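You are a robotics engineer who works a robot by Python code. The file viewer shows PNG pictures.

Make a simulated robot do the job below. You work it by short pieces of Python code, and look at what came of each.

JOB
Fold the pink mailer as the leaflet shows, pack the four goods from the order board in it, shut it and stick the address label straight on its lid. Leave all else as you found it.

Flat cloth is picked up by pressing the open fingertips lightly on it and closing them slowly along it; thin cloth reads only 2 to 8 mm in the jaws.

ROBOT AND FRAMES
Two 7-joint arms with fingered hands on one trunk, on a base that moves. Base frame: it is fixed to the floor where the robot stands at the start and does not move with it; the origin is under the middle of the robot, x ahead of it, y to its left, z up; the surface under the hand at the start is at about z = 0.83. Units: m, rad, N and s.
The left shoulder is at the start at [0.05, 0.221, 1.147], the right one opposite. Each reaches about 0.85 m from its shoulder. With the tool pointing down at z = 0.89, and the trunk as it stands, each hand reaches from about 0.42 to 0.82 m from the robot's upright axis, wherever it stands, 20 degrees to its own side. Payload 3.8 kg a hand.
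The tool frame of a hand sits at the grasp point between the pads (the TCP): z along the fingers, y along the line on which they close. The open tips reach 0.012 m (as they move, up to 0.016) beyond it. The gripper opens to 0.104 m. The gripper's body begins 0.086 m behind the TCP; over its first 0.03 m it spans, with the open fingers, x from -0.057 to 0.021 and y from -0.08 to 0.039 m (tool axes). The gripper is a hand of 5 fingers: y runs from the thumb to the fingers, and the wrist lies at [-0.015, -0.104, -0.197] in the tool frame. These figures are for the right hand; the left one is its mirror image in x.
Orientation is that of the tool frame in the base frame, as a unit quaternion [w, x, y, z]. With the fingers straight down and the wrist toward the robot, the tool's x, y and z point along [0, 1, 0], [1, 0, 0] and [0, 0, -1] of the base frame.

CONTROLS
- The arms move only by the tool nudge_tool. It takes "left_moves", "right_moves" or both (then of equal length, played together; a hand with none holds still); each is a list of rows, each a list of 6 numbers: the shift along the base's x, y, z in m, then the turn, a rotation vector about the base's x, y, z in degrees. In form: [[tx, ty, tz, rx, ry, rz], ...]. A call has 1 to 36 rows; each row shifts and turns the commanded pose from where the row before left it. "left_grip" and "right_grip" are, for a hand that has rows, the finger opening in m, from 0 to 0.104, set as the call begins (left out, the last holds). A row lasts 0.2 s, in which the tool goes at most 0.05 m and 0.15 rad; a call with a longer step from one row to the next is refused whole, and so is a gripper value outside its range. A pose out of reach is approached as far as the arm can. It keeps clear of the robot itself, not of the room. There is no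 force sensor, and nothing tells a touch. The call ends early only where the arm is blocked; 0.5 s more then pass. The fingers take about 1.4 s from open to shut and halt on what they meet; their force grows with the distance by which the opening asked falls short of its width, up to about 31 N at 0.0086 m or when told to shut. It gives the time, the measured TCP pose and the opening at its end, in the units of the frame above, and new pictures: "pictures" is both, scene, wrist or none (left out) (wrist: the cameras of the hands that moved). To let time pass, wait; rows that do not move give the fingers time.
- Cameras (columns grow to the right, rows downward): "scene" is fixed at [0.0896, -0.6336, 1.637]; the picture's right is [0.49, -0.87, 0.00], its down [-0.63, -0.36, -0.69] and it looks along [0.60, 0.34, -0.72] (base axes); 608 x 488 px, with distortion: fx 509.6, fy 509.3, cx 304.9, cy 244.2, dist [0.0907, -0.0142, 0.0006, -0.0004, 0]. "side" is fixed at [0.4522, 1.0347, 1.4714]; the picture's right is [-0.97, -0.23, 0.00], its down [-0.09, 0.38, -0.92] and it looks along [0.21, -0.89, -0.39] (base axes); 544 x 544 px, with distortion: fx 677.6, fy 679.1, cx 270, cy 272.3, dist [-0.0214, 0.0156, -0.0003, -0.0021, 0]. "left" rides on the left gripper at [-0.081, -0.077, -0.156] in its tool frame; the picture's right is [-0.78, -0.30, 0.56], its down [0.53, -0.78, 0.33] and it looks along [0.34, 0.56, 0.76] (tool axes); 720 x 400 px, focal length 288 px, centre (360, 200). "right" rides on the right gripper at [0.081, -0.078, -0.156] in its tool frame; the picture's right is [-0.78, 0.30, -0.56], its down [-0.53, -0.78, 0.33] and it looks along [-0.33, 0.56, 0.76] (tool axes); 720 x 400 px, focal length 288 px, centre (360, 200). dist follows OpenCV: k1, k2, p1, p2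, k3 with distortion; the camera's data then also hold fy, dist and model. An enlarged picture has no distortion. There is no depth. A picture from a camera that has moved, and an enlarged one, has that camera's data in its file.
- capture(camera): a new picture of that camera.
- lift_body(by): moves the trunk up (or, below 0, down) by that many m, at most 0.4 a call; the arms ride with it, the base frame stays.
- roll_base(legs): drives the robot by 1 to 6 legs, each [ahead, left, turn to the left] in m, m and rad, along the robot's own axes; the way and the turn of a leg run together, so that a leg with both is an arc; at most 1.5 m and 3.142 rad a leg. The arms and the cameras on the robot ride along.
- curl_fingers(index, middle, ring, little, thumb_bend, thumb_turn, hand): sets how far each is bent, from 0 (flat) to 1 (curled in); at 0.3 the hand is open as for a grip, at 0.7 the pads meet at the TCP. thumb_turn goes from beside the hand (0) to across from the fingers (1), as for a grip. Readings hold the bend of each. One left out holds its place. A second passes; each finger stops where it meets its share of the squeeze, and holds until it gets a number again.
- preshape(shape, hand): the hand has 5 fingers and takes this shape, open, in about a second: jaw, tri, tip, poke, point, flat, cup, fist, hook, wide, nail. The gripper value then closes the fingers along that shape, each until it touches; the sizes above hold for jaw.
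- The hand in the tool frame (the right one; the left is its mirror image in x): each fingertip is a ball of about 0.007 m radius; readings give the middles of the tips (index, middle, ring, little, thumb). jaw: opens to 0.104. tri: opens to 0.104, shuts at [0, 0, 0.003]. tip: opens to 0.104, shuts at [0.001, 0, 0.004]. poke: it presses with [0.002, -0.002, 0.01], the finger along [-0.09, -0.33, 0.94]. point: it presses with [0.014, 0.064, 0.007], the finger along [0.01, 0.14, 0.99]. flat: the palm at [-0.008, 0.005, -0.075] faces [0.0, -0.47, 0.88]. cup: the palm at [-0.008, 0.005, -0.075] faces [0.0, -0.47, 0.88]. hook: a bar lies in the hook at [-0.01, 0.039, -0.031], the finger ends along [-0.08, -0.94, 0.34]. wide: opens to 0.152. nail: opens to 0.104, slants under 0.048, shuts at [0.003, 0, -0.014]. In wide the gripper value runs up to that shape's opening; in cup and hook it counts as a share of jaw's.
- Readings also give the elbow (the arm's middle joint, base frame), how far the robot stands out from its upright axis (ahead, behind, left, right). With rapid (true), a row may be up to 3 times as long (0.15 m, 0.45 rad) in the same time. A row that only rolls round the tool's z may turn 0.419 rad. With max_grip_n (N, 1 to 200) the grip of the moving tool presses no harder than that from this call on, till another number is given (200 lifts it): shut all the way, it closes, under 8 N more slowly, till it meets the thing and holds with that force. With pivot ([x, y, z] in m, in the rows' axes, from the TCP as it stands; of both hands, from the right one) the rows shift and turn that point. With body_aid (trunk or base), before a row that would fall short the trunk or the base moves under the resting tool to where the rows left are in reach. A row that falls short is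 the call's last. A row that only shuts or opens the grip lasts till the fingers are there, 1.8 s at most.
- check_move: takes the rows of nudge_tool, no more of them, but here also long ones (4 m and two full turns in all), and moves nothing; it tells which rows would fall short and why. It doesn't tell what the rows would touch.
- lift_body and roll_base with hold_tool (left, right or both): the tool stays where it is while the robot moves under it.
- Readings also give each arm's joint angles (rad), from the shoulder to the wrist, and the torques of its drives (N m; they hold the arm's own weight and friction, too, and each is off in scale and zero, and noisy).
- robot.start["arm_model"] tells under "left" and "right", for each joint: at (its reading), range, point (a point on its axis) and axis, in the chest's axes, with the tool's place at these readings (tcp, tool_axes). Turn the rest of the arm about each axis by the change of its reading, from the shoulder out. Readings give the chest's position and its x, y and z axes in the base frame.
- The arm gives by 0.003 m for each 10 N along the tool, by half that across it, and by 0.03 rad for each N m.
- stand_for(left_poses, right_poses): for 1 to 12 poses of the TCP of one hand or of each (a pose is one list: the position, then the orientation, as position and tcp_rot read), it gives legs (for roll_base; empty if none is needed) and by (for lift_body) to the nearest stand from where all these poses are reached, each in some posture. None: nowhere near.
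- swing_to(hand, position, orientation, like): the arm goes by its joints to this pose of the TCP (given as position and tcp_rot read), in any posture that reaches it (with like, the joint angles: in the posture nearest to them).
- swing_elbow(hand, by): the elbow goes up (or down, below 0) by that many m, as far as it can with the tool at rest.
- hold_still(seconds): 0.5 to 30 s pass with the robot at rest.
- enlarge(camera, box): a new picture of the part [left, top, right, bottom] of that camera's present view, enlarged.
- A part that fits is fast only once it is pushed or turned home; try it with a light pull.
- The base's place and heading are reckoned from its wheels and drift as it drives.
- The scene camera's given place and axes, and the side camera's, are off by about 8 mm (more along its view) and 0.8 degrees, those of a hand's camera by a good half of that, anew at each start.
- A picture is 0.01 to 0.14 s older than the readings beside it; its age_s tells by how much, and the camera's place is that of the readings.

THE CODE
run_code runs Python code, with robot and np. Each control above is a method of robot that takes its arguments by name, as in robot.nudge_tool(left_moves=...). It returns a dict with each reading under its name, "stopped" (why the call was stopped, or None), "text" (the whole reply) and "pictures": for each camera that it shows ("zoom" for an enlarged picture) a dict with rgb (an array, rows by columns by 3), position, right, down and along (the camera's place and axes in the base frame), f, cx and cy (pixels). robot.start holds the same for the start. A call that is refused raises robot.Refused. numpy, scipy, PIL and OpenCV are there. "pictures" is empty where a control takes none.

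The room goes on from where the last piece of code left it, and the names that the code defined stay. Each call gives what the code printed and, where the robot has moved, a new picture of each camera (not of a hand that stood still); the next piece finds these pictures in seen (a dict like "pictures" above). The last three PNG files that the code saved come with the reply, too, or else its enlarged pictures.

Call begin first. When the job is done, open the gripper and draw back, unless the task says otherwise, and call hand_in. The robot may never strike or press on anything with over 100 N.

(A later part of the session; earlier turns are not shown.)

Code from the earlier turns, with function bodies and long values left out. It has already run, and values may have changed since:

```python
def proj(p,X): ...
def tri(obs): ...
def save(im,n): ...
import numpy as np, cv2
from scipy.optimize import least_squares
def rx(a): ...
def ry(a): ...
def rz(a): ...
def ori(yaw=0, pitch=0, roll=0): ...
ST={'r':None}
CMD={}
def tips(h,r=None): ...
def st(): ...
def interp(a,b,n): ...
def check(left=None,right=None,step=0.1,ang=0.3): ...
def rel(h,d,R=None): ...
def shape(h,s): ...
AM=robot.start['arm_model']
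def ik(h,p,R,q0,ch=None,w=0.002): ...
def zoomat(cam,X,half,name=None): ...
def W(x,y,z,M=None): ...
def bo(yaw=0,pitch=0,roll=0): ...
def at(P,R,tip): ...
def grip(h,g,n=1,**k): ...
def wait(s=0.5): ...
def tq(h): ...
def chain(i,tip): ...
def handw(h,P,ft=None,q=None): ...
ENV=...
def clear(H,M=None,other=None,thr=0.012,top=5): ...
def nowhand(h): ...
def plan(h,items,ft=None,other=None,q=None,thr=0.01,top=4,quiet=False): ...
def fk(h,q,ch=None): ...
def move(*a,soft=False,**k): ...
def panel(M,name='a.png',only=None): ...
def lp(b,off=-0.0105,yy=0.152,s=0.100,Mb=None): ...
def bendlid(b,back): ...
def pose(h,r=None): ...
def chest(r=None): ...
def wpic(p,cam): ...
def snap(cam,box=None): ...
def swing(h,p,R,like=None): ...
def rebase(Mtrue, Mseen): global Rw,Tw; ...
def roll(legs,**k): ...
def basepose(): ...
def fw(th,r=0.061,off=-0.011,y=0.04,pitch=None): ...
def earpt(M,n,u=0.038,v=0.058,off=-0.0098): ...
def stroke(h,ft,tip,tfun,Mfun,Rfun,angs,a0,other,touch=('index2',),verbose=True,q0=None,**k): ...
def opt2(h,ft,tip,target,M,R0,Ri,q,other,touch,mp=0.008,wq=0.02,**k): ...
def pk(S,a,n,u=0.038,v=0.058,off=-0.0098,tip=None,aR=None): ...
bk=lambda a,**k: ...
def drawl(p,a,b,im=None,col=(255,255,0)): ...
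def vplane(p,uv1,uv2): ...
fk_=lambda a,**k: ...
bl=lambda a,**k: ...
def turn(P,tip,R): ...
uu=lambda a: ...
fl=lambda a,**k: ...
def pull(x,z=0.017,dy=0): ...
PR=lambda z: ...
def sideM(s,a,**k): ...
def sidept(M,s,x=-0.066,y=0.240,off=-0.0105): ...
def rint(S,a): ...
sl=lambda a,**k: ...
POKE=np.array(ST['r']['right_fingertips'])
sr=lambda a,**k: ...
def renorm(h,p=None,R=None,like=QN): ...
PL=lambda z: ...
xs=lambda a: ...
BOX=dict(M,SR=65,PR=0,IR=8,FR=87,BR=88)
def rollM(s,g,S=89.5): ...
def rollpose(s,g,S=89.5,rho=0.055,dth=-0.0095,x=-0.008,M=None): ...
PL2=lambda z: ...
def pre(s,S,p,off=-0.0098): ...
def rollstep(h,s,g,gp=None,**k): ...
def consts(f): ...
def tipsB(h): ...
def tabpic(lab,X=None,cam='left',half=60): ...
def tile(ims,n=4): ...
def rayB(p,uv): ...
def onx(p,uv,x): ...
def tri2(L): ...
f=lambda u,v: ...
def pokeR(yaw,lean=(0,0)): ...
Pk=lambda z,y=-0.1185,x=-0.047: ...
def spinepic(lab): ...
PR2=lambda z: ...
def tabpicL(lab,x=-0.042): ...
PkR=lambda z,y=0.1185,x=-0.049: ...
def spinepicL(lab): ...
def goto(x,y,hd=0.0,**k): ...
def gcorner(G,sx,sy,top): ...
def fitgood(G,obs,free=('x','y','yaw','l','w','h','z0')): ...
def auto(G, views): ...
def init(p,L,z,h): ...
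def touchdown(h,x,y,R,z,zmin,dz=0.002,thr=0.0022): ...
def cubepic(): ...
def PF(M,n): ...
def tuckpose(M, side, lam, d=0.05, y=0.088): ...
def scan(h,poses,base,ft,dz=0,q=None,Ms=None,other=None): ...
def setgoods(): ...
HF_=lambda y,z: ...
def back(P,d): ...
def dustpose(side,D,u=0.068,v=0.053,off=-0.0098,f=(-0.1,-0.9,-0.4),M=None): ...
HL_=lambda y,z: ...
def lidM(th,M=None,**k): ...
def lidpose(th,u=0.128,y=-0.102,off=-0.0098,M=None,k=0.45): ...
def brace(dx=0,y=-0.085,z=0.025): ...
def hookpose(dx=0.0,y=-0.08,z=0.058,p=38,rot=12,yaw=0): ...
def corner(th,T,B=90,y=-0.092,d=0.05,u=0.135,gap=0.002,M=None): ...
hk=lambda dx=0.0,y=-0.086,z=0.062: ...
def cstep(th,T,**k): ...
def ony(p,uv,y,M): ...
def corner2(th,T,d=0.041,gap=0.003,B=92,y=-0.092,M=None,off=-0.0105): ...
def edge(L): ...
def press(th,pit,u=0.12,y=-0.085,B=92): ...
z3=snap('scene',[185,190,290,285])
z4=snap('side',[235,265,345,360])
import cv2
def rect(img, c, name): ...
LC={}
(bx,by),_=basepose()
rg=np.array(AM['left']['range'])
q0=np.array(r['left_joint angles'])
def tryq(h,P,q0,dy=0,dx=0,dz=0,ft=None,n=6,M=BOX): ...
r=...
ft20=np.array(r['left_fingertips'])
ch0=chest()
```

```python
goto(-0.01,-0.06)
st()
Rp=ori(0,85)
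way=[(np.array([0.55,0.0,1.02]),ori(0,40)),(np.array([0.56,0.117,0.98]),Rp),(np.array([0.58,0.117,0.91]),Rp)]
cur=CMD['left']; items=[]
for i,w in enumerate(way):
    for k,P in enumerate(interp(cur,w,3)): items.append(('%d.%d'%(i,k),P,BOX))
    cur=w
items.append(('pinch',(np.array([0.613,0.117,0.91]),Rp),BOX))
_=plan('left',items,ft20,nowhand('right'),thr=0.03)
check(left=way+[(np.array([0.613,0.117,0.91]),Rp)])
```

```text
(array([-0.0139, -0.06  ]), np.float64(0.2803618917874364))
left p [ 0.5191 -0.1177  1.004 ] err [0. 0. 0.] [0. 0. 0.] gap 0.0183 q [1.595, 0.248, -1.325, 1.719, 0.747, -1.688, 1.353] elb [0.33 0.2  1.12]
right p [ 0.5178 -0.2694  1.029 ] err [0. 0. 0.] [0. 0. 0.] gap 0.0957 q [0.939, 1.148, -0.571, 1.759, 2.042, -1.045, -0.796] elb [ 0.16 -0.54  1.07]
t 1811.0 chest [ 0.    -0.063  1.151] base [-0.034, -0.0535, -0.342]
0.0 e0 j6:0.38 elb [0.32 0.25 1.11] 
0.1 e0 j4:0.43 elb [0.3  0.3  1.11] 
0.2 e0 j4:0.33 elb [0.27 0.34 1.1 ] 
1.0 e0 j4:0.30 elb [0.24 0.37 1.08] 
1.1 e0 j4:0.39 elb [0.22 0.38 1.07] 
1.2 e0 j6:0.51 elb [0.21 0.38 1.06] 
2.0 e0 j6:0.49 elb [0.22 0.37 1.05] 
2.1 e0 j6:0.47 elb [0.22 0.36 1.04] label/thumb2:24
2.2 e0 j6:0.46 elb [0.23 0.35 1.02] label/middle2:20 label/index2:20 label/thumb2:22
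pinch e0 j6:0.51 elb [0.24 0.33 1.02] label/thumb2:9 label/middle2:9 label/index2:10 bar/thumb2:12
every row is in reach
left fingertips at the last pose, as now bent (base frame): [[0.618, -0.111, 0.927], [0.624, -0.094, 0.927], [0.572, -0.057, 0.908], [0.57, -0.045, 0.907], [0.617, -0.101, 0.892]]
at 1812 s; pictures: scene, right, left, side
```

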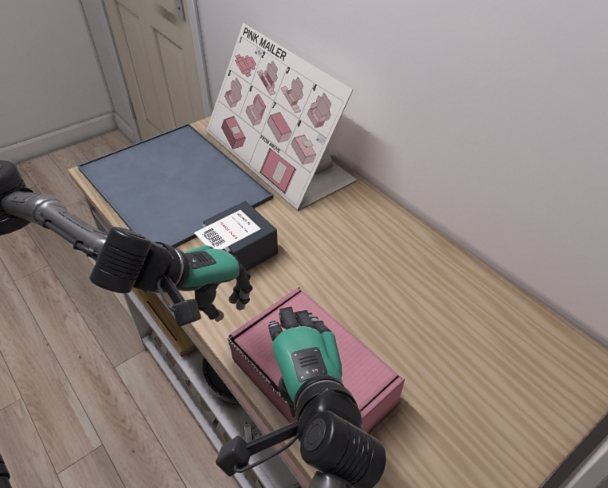

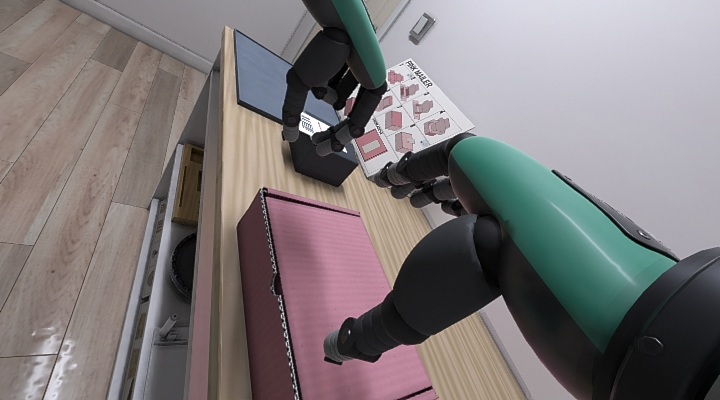

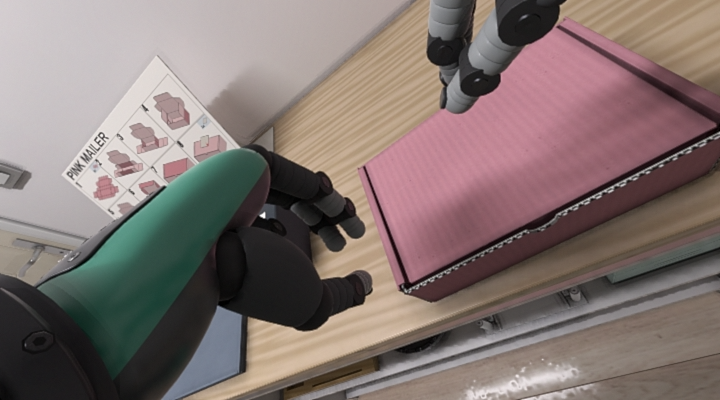

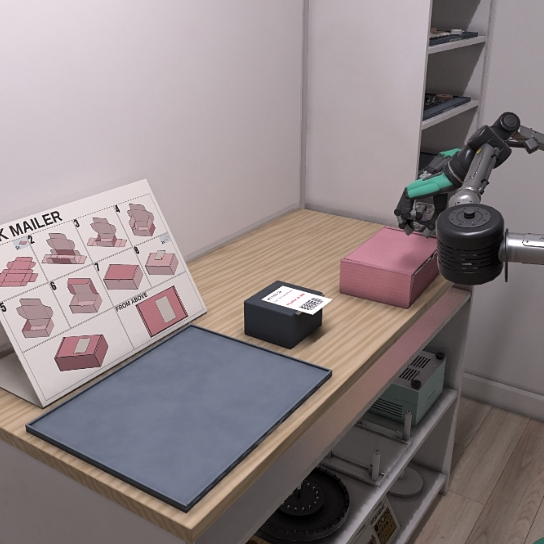

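```python
move(left=way[:2]); st()
move(left=way[2],step=0.012); st()
def sq(p,n=486):
    im=p['rgb']; h,w=im.shape[:2]; m=min(h,w); return cv2.resize(im[(h-m)//2:(h+m)//2,(w-m)//2:(w+m)//2],(n,n),interpolation=cv2.INTER_AREA)
def dots(p,X,r=0.007,col=(255,255,0)):
    im=p['rgb'].copy()
    for c in X:
        d=(c-p['position'])@p['along']; uv=proj(p,c); cv2.circle(im,(int(uv[0]*16),int(uv[1]*16)),int(16*r*p['f']/d),col,1,cv2.LINE_AA,4)
    q=dict(p); q['rgb']=im; return q
X=np.array([0.60,0.117,0.91]); T=tips('left')[[0,1,4]]; print(T)
a=zoomat('side',X,45); b=zoomat('scene',X,40)
save(np.hstack([sq(dots(a,T),600),sq(dots(b,T),600)]),'a.png')
```

```text
left p [0.5606 0.1177 0.9799] err [ 0.6  0.7 -0.1] [-0.  -0.2 -0.4] gap 0.0183 q [1.243, 0.946, -1.806, 1.916, -1.216, -1.473, 2.199] elb [0.21 0.38 1.05]
right p [ 0.5178 -0.2692  1.029 ] err [0.  0.2 0. ] [0. 0. 0.] gap 0.0957 q [0.939, 1.148, -0.571, 1.759, 2.042, -1.045, -0.794] elb [ 0.16 -0.54  1.07]
t 1817.2 chest [ 0.001 -0.063  1.15 ] base [-0.034, -0.0535, -0.342]
left p [0.5819 0.1163 0.9098] err [ 1.9 -0.7 -0.2] [-0.1 -0.1 -0.4] gap 0.0183 q [1.154, 0.792, -1.836, 1.635, -1.262, -1.524, 2.34] elb [0.23 0.35 1.02]
right p [ 0.5178 -0.2694  1.0291] err [0.  0.  0.1] [0. 0. 0.] gap 0.0957 q [0.941, 1.148, -0.571, 1.759, 2.042, -1.047, -0.794] elb [ 0.16 -0.54  1.07]
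t 1819.4 chest [ 0.001 -0.063  1.15 ] base [-0.034, -0.0535, -0.342]
[[0.5875 0.1073 0.927 ]
 [0.5875 0.1255 0.926 ]
 [0.5838 0.1162 0.8916]]
at 1822 s; pictures: scene, left, side, a.png
```

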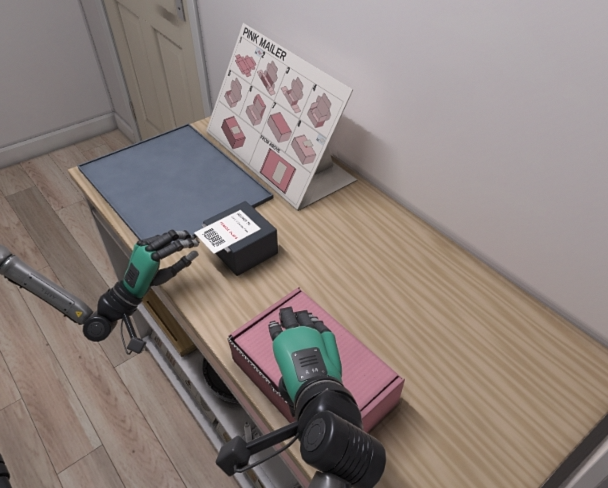

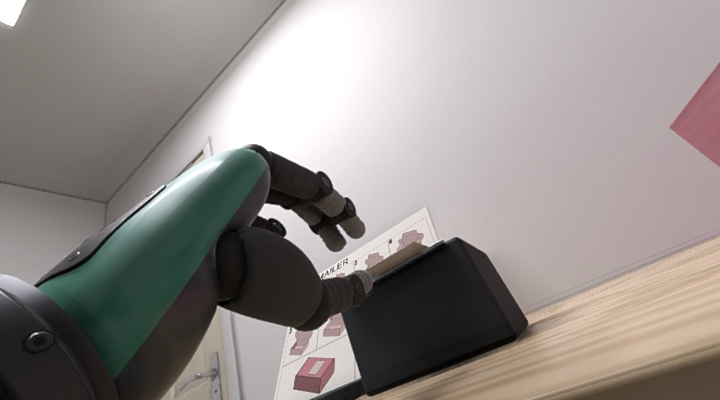

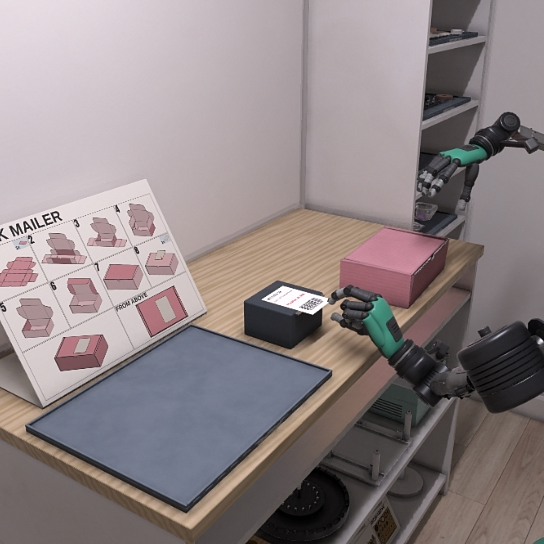

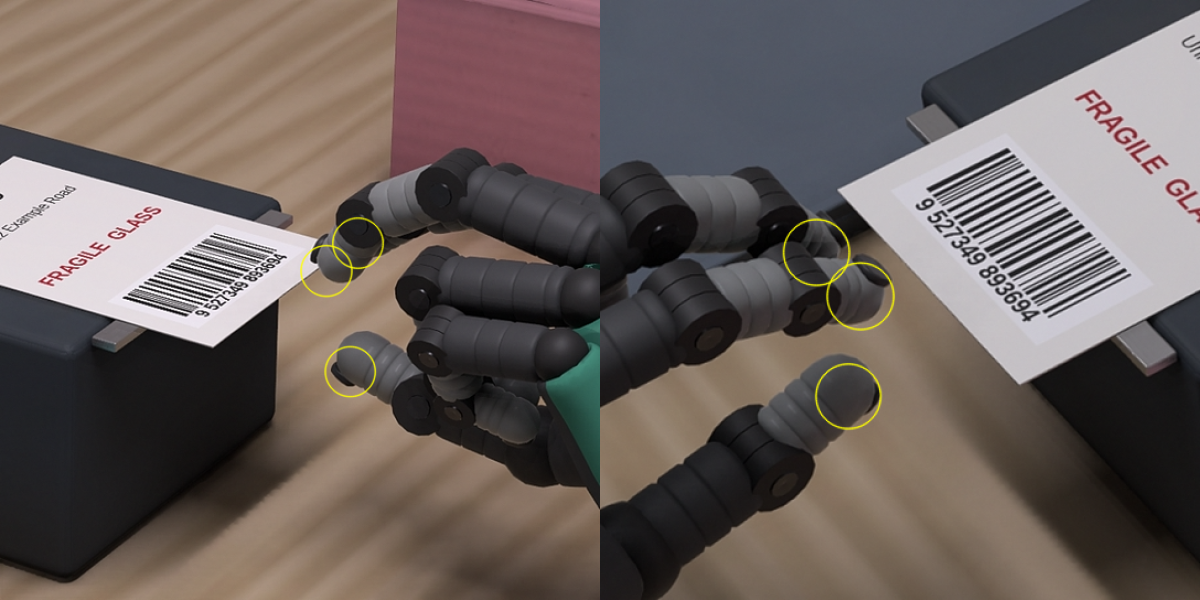

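```python
def unsq(p,uv,n=600):
    h,w=p['rgb'].shape[:2]; m=min(h,w); return (uv[0]*m/n+(w-m)//2, uv[1]*m/n+(h-m)//2)
for n,ua,ub,i in [('thumb',(358,359),(840-600,386),2),('middle',(337,260),(812-600,240),1)]:
    X_,e=tri([(a,unsq(a,ua)),(b,unsq(b,ub))]); print(n,X_,e,(X_-T[i])*1000)
c=snap('left',[340,215,470,305])
LCs=np.array([LC[k][0] for k in ('far_left','far_right','near_right','near_left')])
im=c['rgb'].copy()
for X_ in list(LCs[2:])+[np.array([0.6303,0.0663,0.9079])]:
    uv=proj(c,X_); print(uv); cv2.circle(im,(int(uv[0]),int(uv[1])),4,(0,255,0),1)
c2=dict(c); c2['rgb']=im
save(dots(c2,T)['rgb'],'a.png')
```

```text
thumb [0.582  0.1156 0.8959] [0.0004, 0.0004] [-1.7867 -0.5835  4.3176]
middle [0.5859 0.1245 0.93  ] [0.0012, 0.0012] [-1.6593 -1.0371  4.0038]
[389.2488  97.7605]
[ 20.1092 312.5058]
[517.143   90.0861]
at 1824 s; pictures: a.png
```

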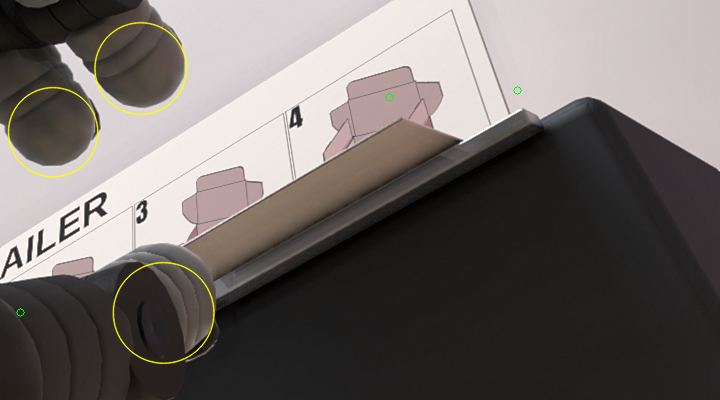

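```python
def servo(h,P,n=3,tol=0.0006,step=0.01):
    P=(np.array(P[0],float),P[1]); move(**{h:P},step=step)
    for k in range(n):
        p,R=pose(h); e=P[0]-p
        if np.linalg.norm(e)<tol: break
        move(**{h:(CMD[h][0]+0.8*e,CMD[h][1])})
    return pose(h)
move(left=(np.array([0.585,0.1175,0.9062]),Rp),step=0.005)
PP=(np.array([0.6155,0.1175,0.9062]),Rp)
print(servo('left',PP,step=0.006)); print(CMD['left'][0])
grip('left',0.008,3)
def views(X,h1=45,h2=40,T=None,n=600,wc=None):
    global a,b
    a=zoomat('side',X,h1); b=zoomat('scene',X,h2); L=[a,b]
    ims=[sq(p if T is None else dots(p,T),n) for p in L]
    save(np.hstack(ims),'a.png')
X=np.array([0.63,0.117,0.91]); views(X); print(tips('left'))
c=snap('left',[290,200,470,300]); save(c['rgb'],'b.png')
```

```text
(array([0.6146, 0.1178, 0.9054]), array([[ 0.0051,  0.0851,  0.9964],
       [ 1.    ,  0.0005, -0.0051],
       [-0.0009,  0.9964, -0.085 ]]))
[0.6147 0.1171 0.9047]
[[0.6196 0.109  0.9165]
 [0.6188 0.1263 0.9158]
 [0.5594 0.1437 0.9035]
 [0.5532 0.1551 0.9031]
 [0.6169 0.1183 0.893 ]]
at 1837 s; pictures: scene, left, side, a.png, b.png
```

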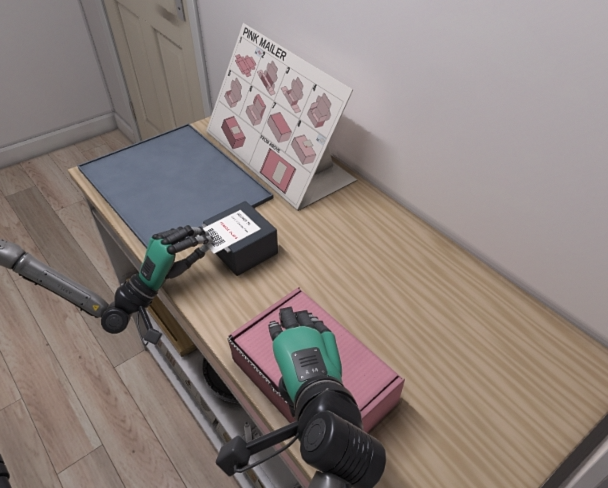

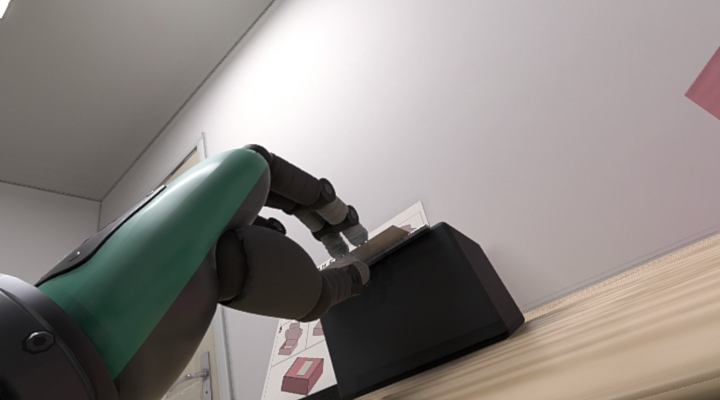

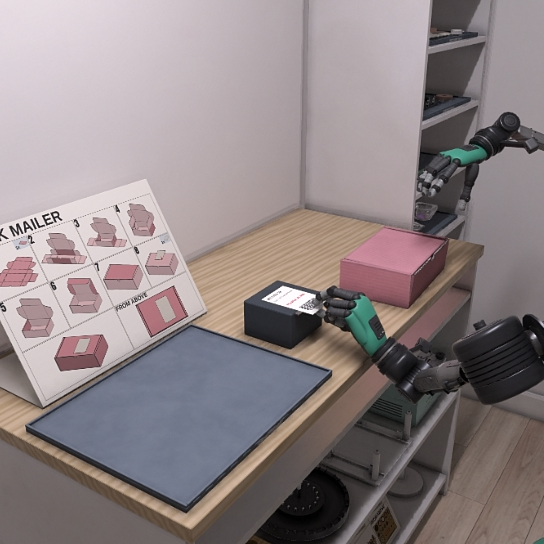

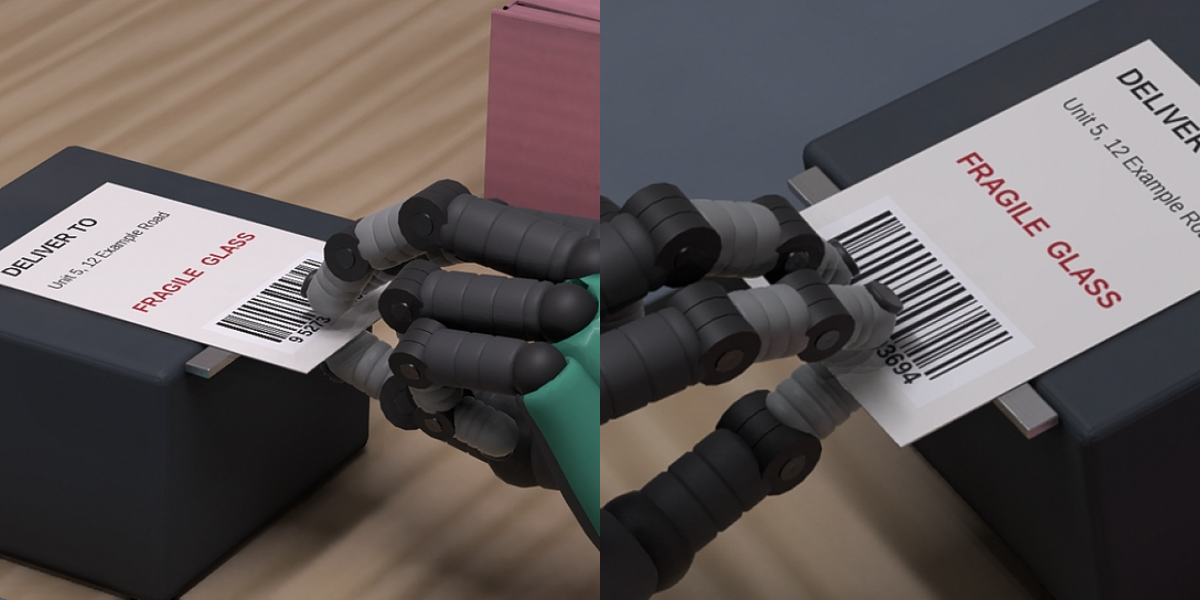

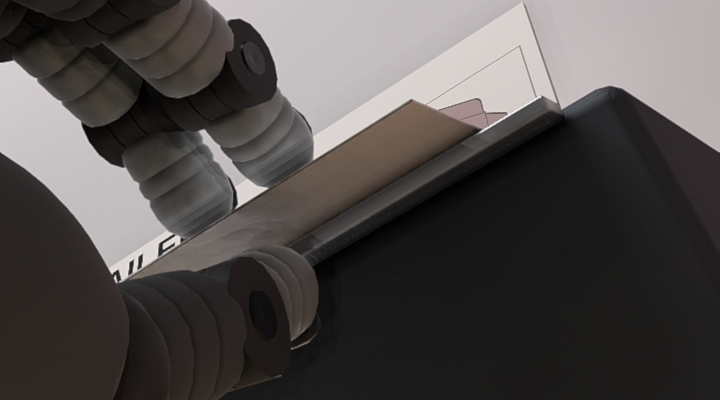

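```python
move(left=rel('left',[0.001,0,0.0007]))
r=grip('left',0.003,3); print(r['left_finger_gap'],r['left_fingertips'])
r=grip('left',0.0,6,max_grip_n=7); print(r['left_finger_gap'],r['left_fingertips'],r['left_bend'])
st()
views(X+np.array([0.02,0,0]),55,48)
c=snap('left',[290,200,470,300]); save(c['rgb'],'b.png')
```

```text
0.0018 [[-0.0089, 0.0079, 0.0045], [0.0094, 0.0082, 0.0037], [0.0257, -0.0068, -0.0551], [0.0362, -0.0079, -0.0614], [-0.0009, -0.0104, 0.0031]]
0.0 [[-0.0087, 0.006, 0.0038], [0.009, 0.0056, 0.0039], [0.0249, -0.0071, -0.063], [0.0364, -0.0075, -0.0691], [0.0006, -0.0059, 0.0027]] [0.7, 0.7, 1.0, 1.0, 0.7, 1.0]
left p [0.6168 0.1179 0.9067] err [1.1 0.8 1.3] [-0.1 -0.1 -0.3] gap 0.0 q [1.169, 0.721, -1.824, 1.491, -1.236, -1.475, 2.407] elb [0.24 0.33 1.02]
right p [ 0.5178 -0.2693  1.029 ] err [-0.   0.1  0. ] [0. 0. 0.] gap 0.0957 q [0.937, 1.147, -0.572, 1.758, 2.042, -1.045, -0.798] elb [ 0.16 -0.54  1.07]
t 1843.0 chest [ 0.    -0.063  1.152] base [-0.034, -0.0535, -0.342]
at 1847 s; pictures: scene, left, side, a.png, b.png
```

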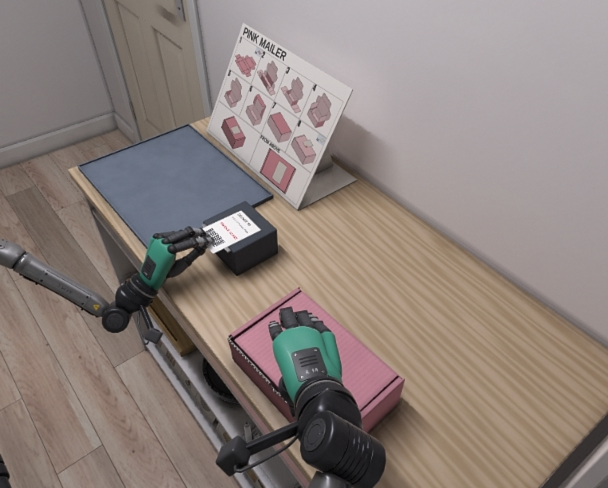

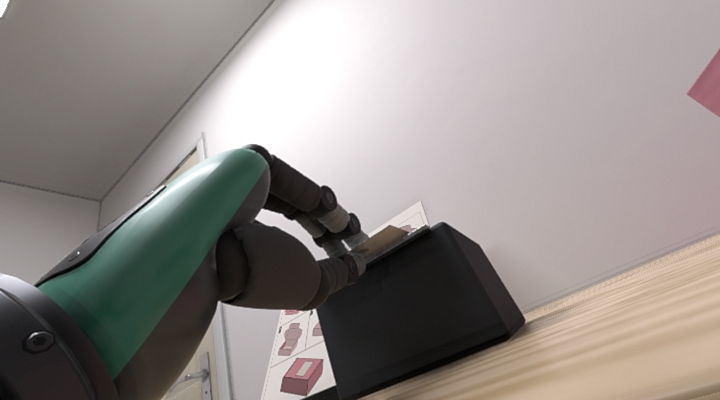

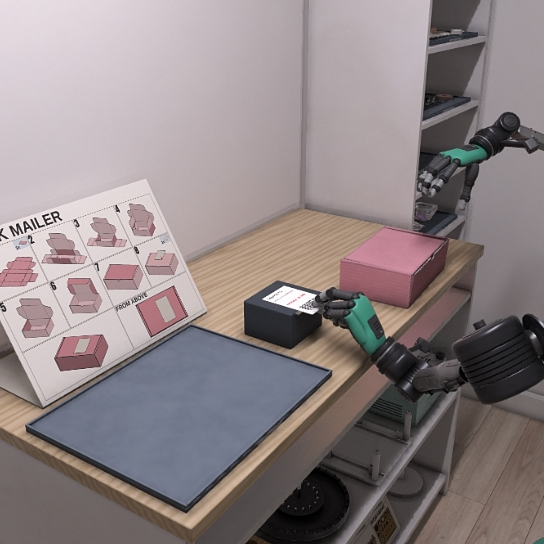

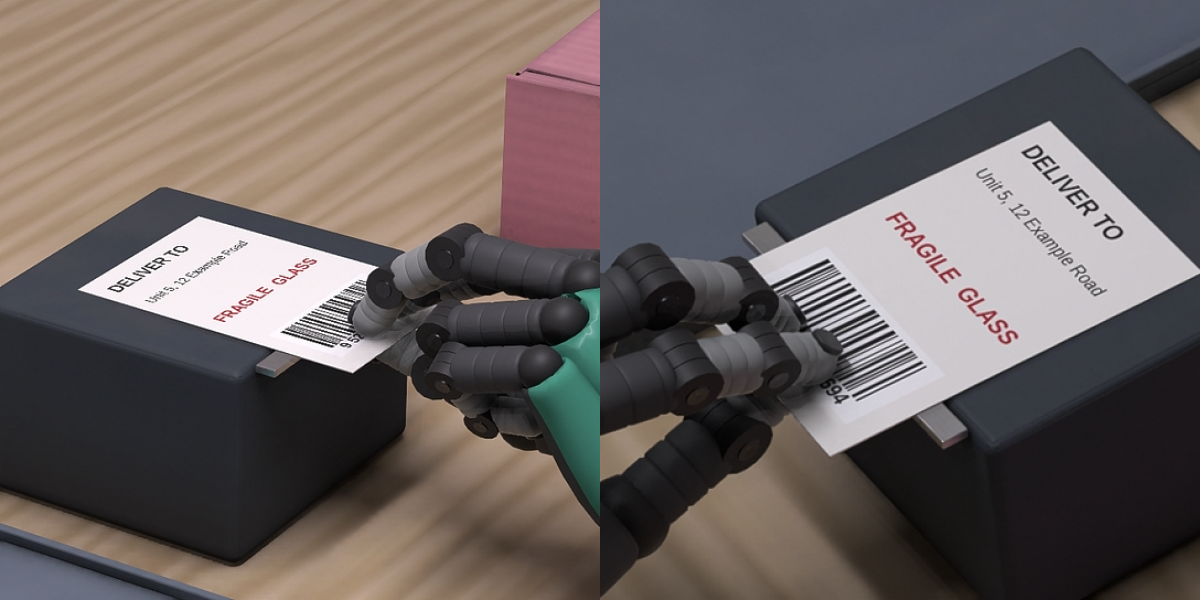

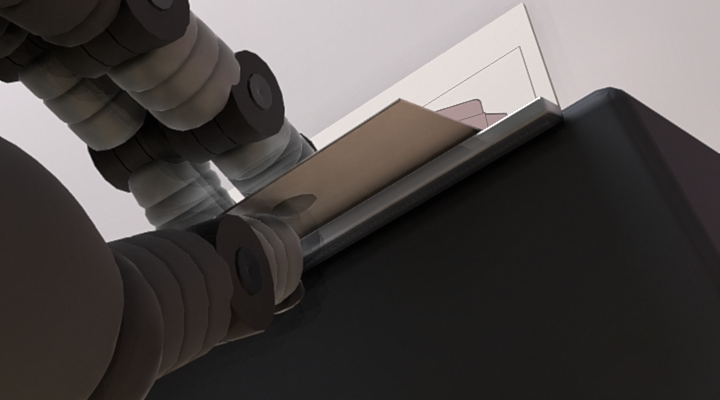

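```python
t0={h:tq(h) for h in ('left','right')}
for i in range(3):
    move(left=rel('left',[-0.002,0,0.003]),step=0.002); 
    p,R=pose('left'); print(i,((p-CMD['left'][0])*1000).round(1),ST['r']['left_fingertips'],(tq('left')-t0['left']).round(2))
views(X+np.array([0.02,0,0]),55,48)
c=snap('left',[290,200,470,300]); save(c['rgb'],'b.png')
```

```text
0 [ 1.2  0.2 -0.7] [[-0.0087, 0.006, 0.0038], [0.0084, 0.0041, 0.0043], [0.025, -0.0051, -0.0651], [0.0364, -0.0064, -0.0713], [0.0012, -0.0055, 0.0034]] [-0.19  0.31  0.42  0.85  0.02  0.1  -0.01]
1 [ 0.   0.7 -0.2] [[-0.0086, 0.0047, 0.0041], [0.0097, 0.0051, 0.0037], [0.025, -0.0051, -0.0651], [0.0364, -0.0064, -0.0713], [0.0012, -0.0055, 0.0034]] [ 0.07  0.25 -0.07  0.47 -0.1  -0.03 -0.04]
2 [0.8 0.8 0.3] [[-0.0089, 0.0056, 0.004], [0.0083, 0.0062, 0.0036], [0.025, -0.0051, -0.0651], [0.0364, -0.0064, -0.0713], [-0.0007, -0.0064, 0.0032]] [-0.34  0.1   0.62  0.81 -0.03  0.02 -0.01]
at 1856 s; pictures: scene, left, side, a.png, b.png
```

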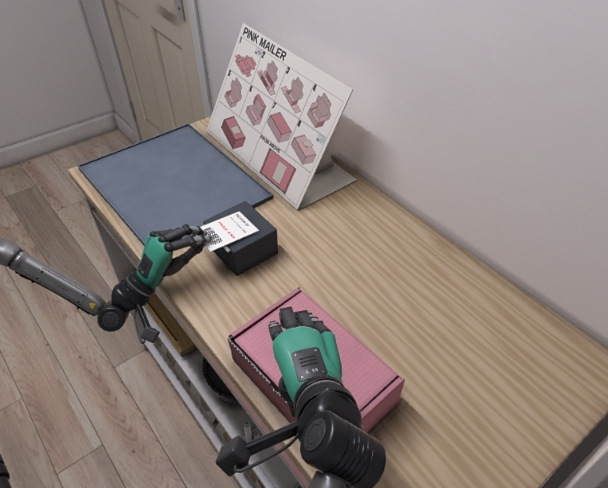

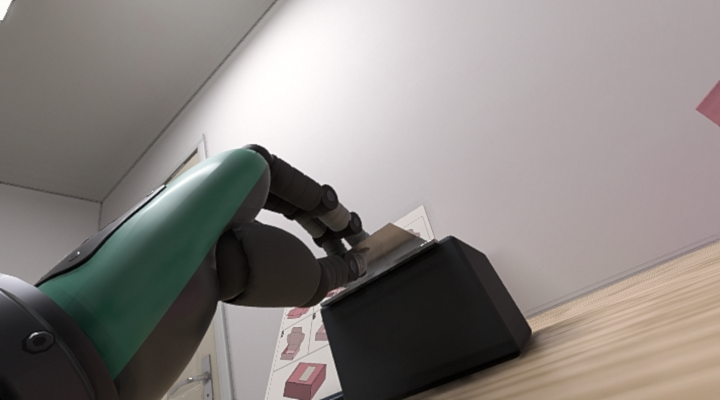

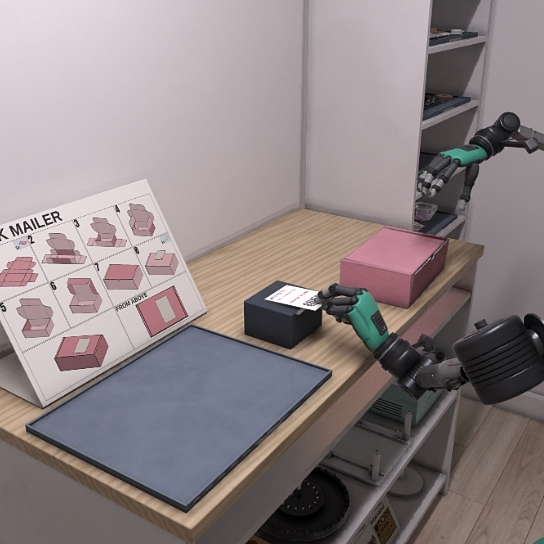

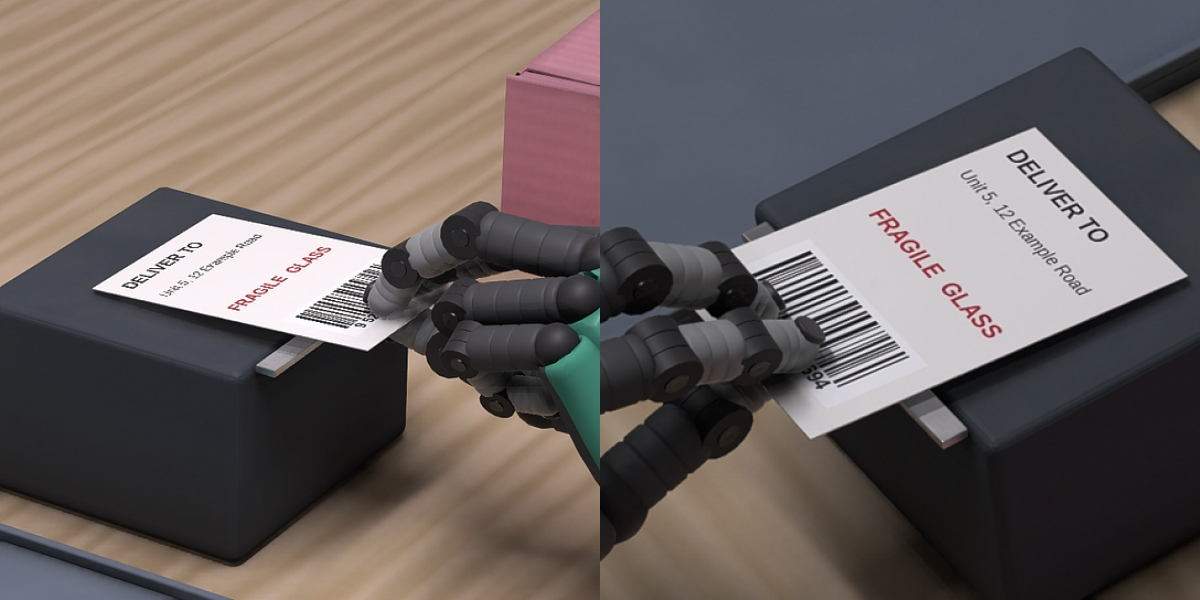

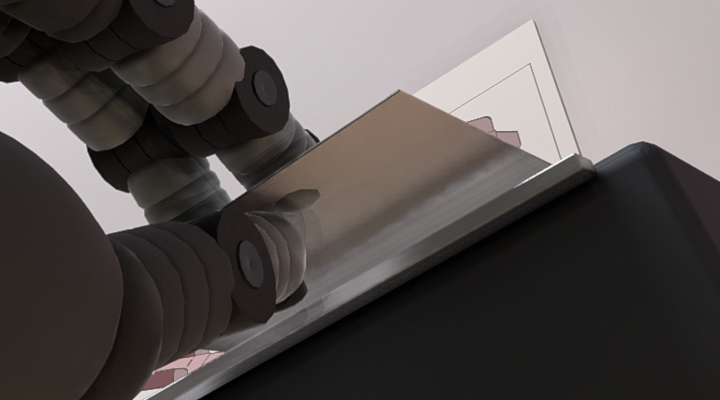

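```python
move(left=rel('left',[0,0,0.022]),step=0.004)
print(ST['r']['left_fingertips'],pose('left'))
X=np.array([0.655,0.117,0.935])
a=zoomat('side',X,55); b=zoomat('scene',X,50)
save(a['rgb'],'a.png'); save(b['rgb'],'b.png')
wait(5)
a2=zoomat('side',X,55); save(a2['rgb'],'c.png')
```

```text
[[-0.0103, 0.0064, 0.0048], [0.008, 0.006, 0.004], [0.025, -0.0051, -0.0651], [0.0364, -0.0064, -0.0713], [0.0007, -0.0048, 0.003]] (array([0.6098, 0.1173, 0.9386]), array([[ 0.0062,  0.0859,  0.9963],
       [ 1.    ,  0.0016, -0.0063],
       [-0.0021,  0.9963, -0.0859]]))
at 1869 s; pictures: scene, left, side, a.png, b.png, c.png
```

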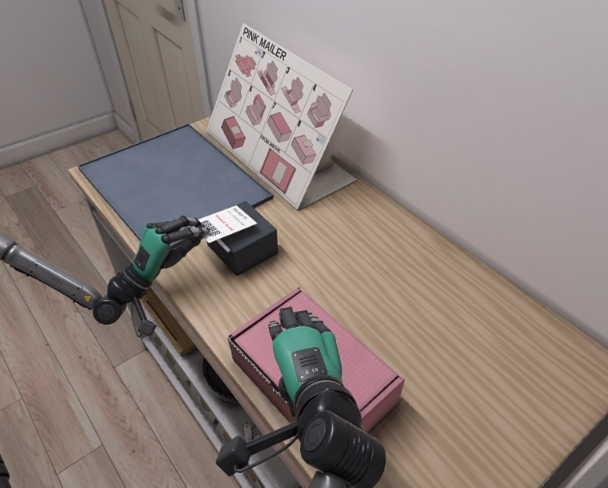

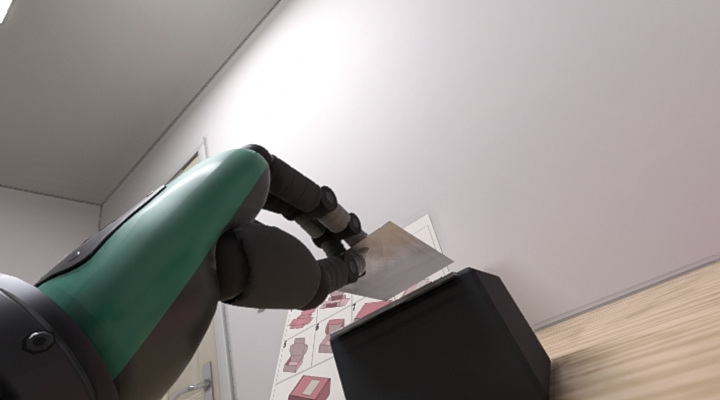

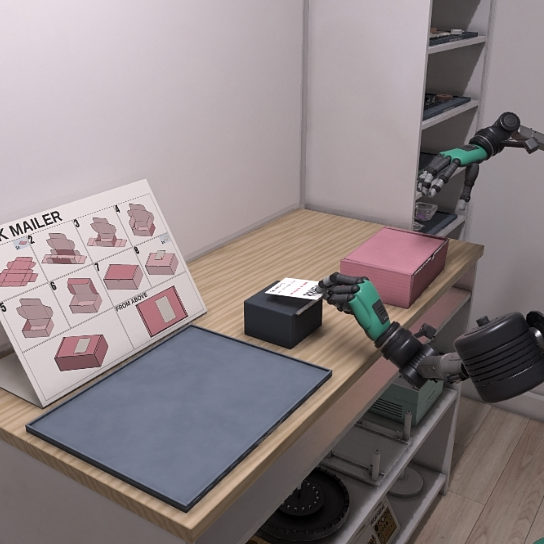

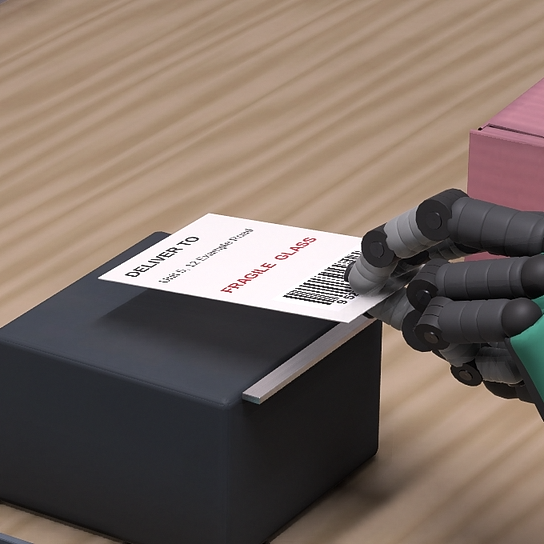

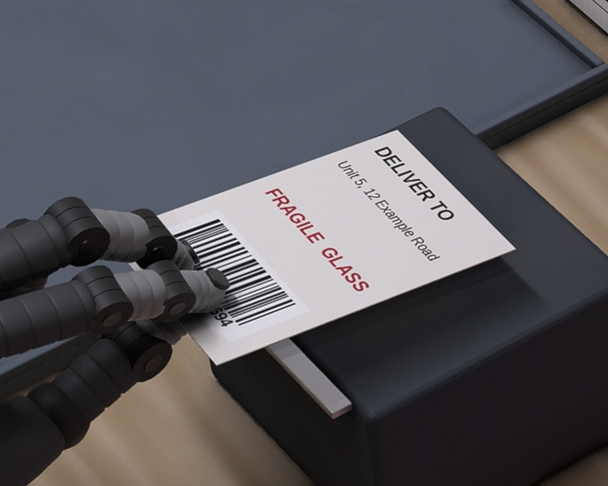

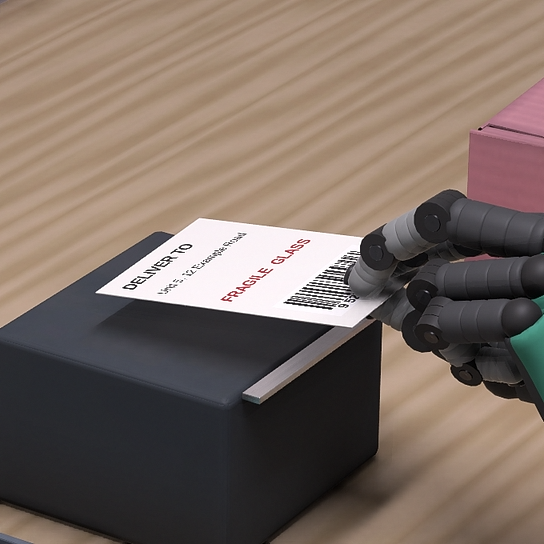

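```python
from scipy.ndimage import map_coordinates
LL,LW=0.115,0.0745
LCN=np.array([[LL/2,LW/2,0],[LL/2,-LW/2,0],[-LL/2,-LW/2,0],[-LL/2,LW/2,0]])
def lR(v): return rz(v[3])@ry(v[4])@rx(v[5])   # yaw, pitch(+ far end down), roll
def lcorn(v): return LCN@lR(v).T+v[:3]
def white(p):
    im=p['rgb'].astype(float); return cv2.GaussianBlur(np.minimum(im[...,1],im[...,2]),(0,0),0.7)
def lfit(ps,v,rngs=(0.008,0.004,0.002,0.001),near=True):
    v=np.array(v,float); Ws=[white(p) for p in ps]
    ts=np.linspace(0.05,0.95,16)
    E=[(0,1,ts),(1,2,ts),(3,0,ts)]+([(2,3,np.array([0.04,0.08,0.12,0.16,0.84,0.88,0.92,0.96]))] if near else [])
    for rg_ in rngs:
        C=lcorn(v); obs=[]
        for p,Wm in zip(ps,Ws):
            cc=proj(p,v[:3]); sc=p['f']/((v[:3]-p['position'])@p['along']); n_=max(3,int(rg_*sc)); s=np.arange(-n_-4,n_+4.1,0.5)
            for i,j,tt in E:
                A,B=proj(p,C[i]),proj(p,C[j]); d=(B-A)/np.linalg.norm(B-A); nn=np.array([d[1],-d[0]]); nn*=np.sign(nn@(A-cc))
                for t in tt:
                    u=proj(p,C[i]+(C[j]-C[i])*t); P_=u+s[:,None]*nn
                    if P_.min()<1 or P_[:,0].max()>Wm.shape[1]-2 or P_[:,1].max()>Wm.shape[0]-2: continue
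                    g=map_coordinates(Wm,[P_[:,1],P_[:,0]],order=1); top=np.percentile(Wm,97)
                    sc_=(g[:-4]-g[4:])*(np.minimum(g[:-4],np.r_[g[0],g[0],g[0],g[0],g[:-8]])>0.72*top)
                    k=sc_.argmax()
                    if sc_[k]>14: obs.append((p,LCN[i]+(LCN[j]-LCN[i])*t,u+s[k+2]*nn,nn,sc))
        def f(w):
            R=lR(w); return np.array([(proj(p,R@x+w[:3])-u)@nn/sc*1000 for p,x,u,nn,sc in obs])
        s_=least_squares(f,v,x_scale=[.001]*3+[1]*3,loss='cauchy',f_scale=max(0.4,rg_*150)); v=s_.x
    return v,len(obs),float(np.median(np.abs(s_.fun)))
def ldraw(p,v,col=(0,255,0)):
    q=dict(p); im=p['rgb'].copy(); cv2.polylines(im,[np.round(proj(p,lcorn(v))*16).astype(np.int32)],True,col,1,cv2.LINE_AA,4); q['rgb']=im; return q
def lrep(v,h='left'):
    p,R=pose(h); Rl=lR(v); g=(p+R@np.array([0,0,0.004])+OFFK-v[:3])@Rl
    print('label c',v[:3].round(4),'ypr',v[3:].round(1),'pinch in label mm',(g*1000).round(1),'depth %.1f'%((g[0]+LL/2)*1000))
OFFK=np.array([-0.0017,-0.0007,0.0035])
v0,n,e=lfit([z3,z4],[0.664,0.117,0.9095,0,0,0]); print(v0.round(4),n,e)
v,n,e=lfit([a,b],[0.658,0.115,0.935,-2,7,-2]); print(n,e); lrep(v)
def lmeas(v,img=True,h1=55,h2=50,**k):
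    global a,b
    a=zoomat('side',v[:3],h1); b=zoomat('scene',v[:3],h2); v,n,e=lfit([a,b],v,**k); print('t',ST['r']['time'],n,round(e,2),end=' '); lrep(v)
    if img: save(np.hstack([sq(ldraw(a,v),600),sq(ldraw(b,v),600)]),'a.png')
    return v
for i in range(3):
    v=lmeas(v); wait(1)
```

```text
[ 0.6632  0.1165  0.9096 -0.7784  0.5     0.2739] 112 0.2831003194809757
94 0.1708095394389606
label c [0.6562 0.1148 0.9361] ypr [-2.4  6.6  0.9] pinch in label mm [-44.5  -0.1   0.2] depth 13.0
t 1867.7 95 0.18 label c [0.6561 0.1157 0.935 ] ypr [-1.5  7.9 -0.2] pinch in label mm [-44.4  -0.3   0.3] depth 13.1
t 1876.0 95 0.17 label c [0.6559 0.1162 0.9344] ypr [-1.3  8.3  0.7] pinch in label mm [-44.3  -0.7   0.5] depth 13.2
t 1881.2 95 0.17 label c [0.6559 0.1159 0.9338] ypr [-1.2  8.6  2.4] pinch in label mm [-44.4  -0.3   0.9] depth 13.1
at 1887 s; pictures: scene, side, a.png
```

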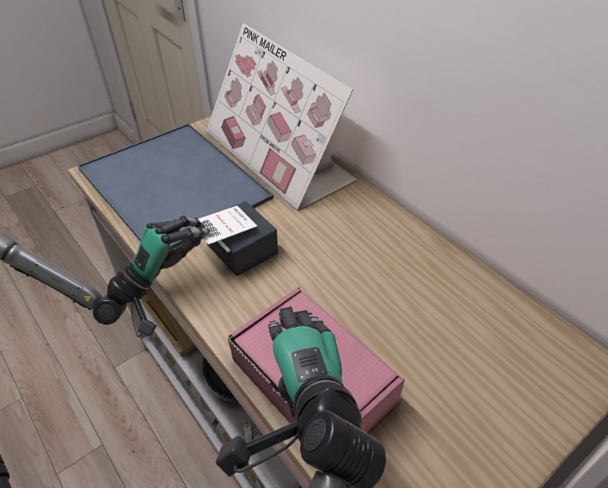

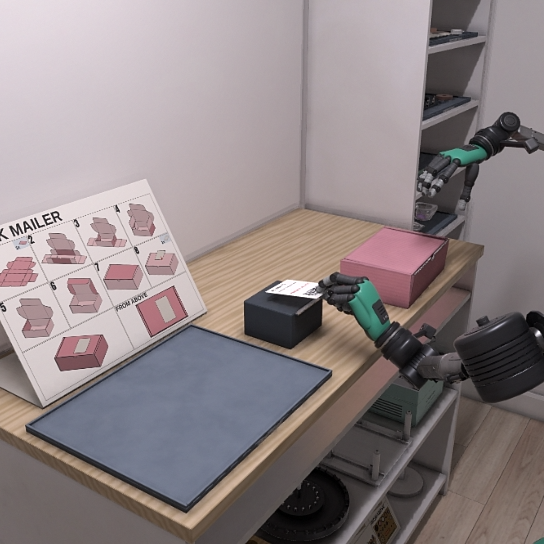

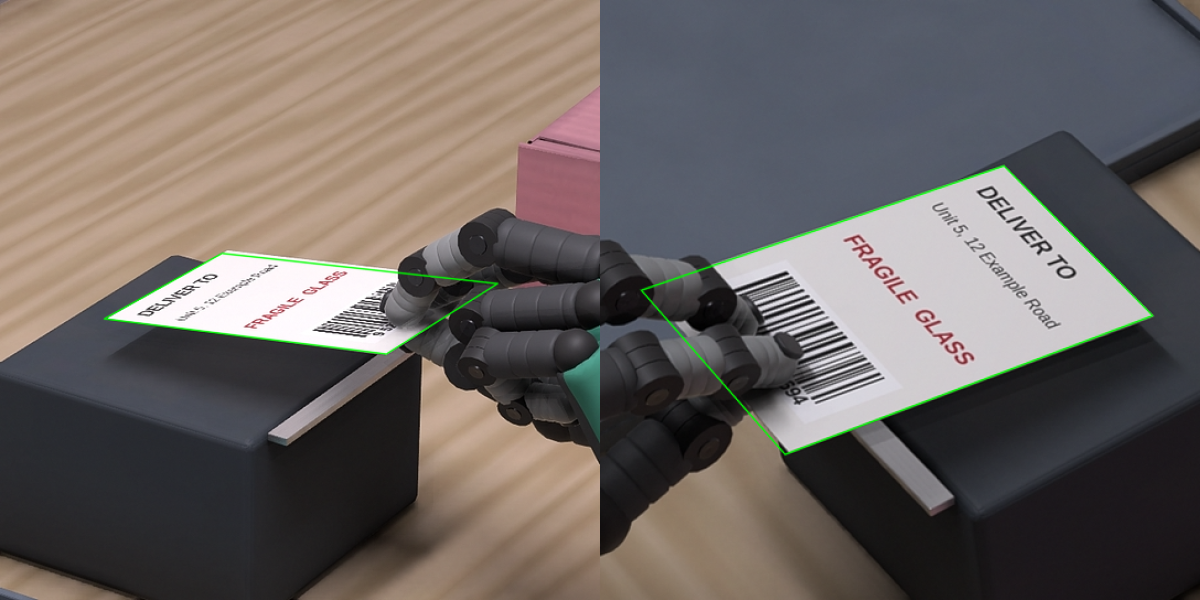

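```python
move(left=[rel('left',[0,0,0.03]),(np.array([0.57,0.117,0.99]),ori(0,80))],step=0.012)
r=shape('right','poke'); ftP=np.array(r['right_fingertips']); print(ftP,POKE)
ENV.pop('label',None)
ftL=np.array(ST['r']['left_fingertips'])
ch0=chest(); (bx,by),_=basepose()
qL=np.array(ST['r']['left_joint angles']); qR=np.array(ST['r']['right_joint angles'])
PL1=(W(-0.043,-0.02,0.113),bo(0,73)); PL2=(W(-0.04,-0.02,0.095),bo(0,35))
for X_,Y_ in [(0.0,-0.26),(0.0,-0.32),(0.0,-0.38),(-0.04,-0.3)]:
    print('base',X_,Y_)
    q=tryq('left',PL1,qL,Y_-by,X_-bx,ft=ftL); q=tryq('left',PL2,q,Y_-by,X_-bx,ft=ftL)
    for yw,pt in [(65,22),(80,22)]:
        PR=at(W(0.05,-0.02,0.08),bo(yw,pt),POKE)
        q=tryq('right',PR,qR,Y_-by,X_-bx,ft=ftP)
for yw in (50,65,80):
    PR=at(W(0.05,-0.02,0.08),bo(yw,22),POKE)
    for PL in (PL1,PL2): print(yw,clear(handw('right',PR,ftP),None,handw('left',PL,ftL),0.08,3))
```

```text
[[ 0.0023  0.005   0.0039]
 [-0.009  -0.0038 -0.0447]
 [-0.0245 -0.0064 -0.0526]
 [-0.0365 -0.0091 -0.0562]
 [ 0.0099  0.0013 -0.0381]] [[ 0.002   0.      0.0031]
 [-0.009  -0.0033 -0.0472]
 [-0.0249 -0.0074 -0.0552]
 [-0.0372 -0.0088 -0.0632]
 [ 0.006  -0.0035 -0.0416]]
base 0.0 -0.26
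  dx0.01 dy-0.20 dz0.00 e0 j6:0.41 [ 1.17  0.46 -1.73  1.81 -0.94 -1.6   1.82] elb [0.28 0.07 1.  ] L/thumb2:10 F/thumb1:12 T/thumb1:15
  dx0.01 dy-0.20 dz0.00 e0 j6:0.51 [ 1.24  0.51 -1.45  1.97 -0.1  -1.5   1.49] elb [0.29 0.08 1.02] L/thumb2:3 L/index2:10 L/middle2:11 T/thumb2:15
Traceback (most recent call last):
  File "code204", line 12, in <module>
    PR=at(W(0.05,-0.02,0.08),bo(yw,pt),POKE)
ValueError: matmul: Input operand 1 has a mismatch in its core dimension 0, with gufunc signature (n?,k),(k,m?)->(n?,m?) (size 5 is different from 3)
at 1893 s; pictures: scene, right, left, side
```

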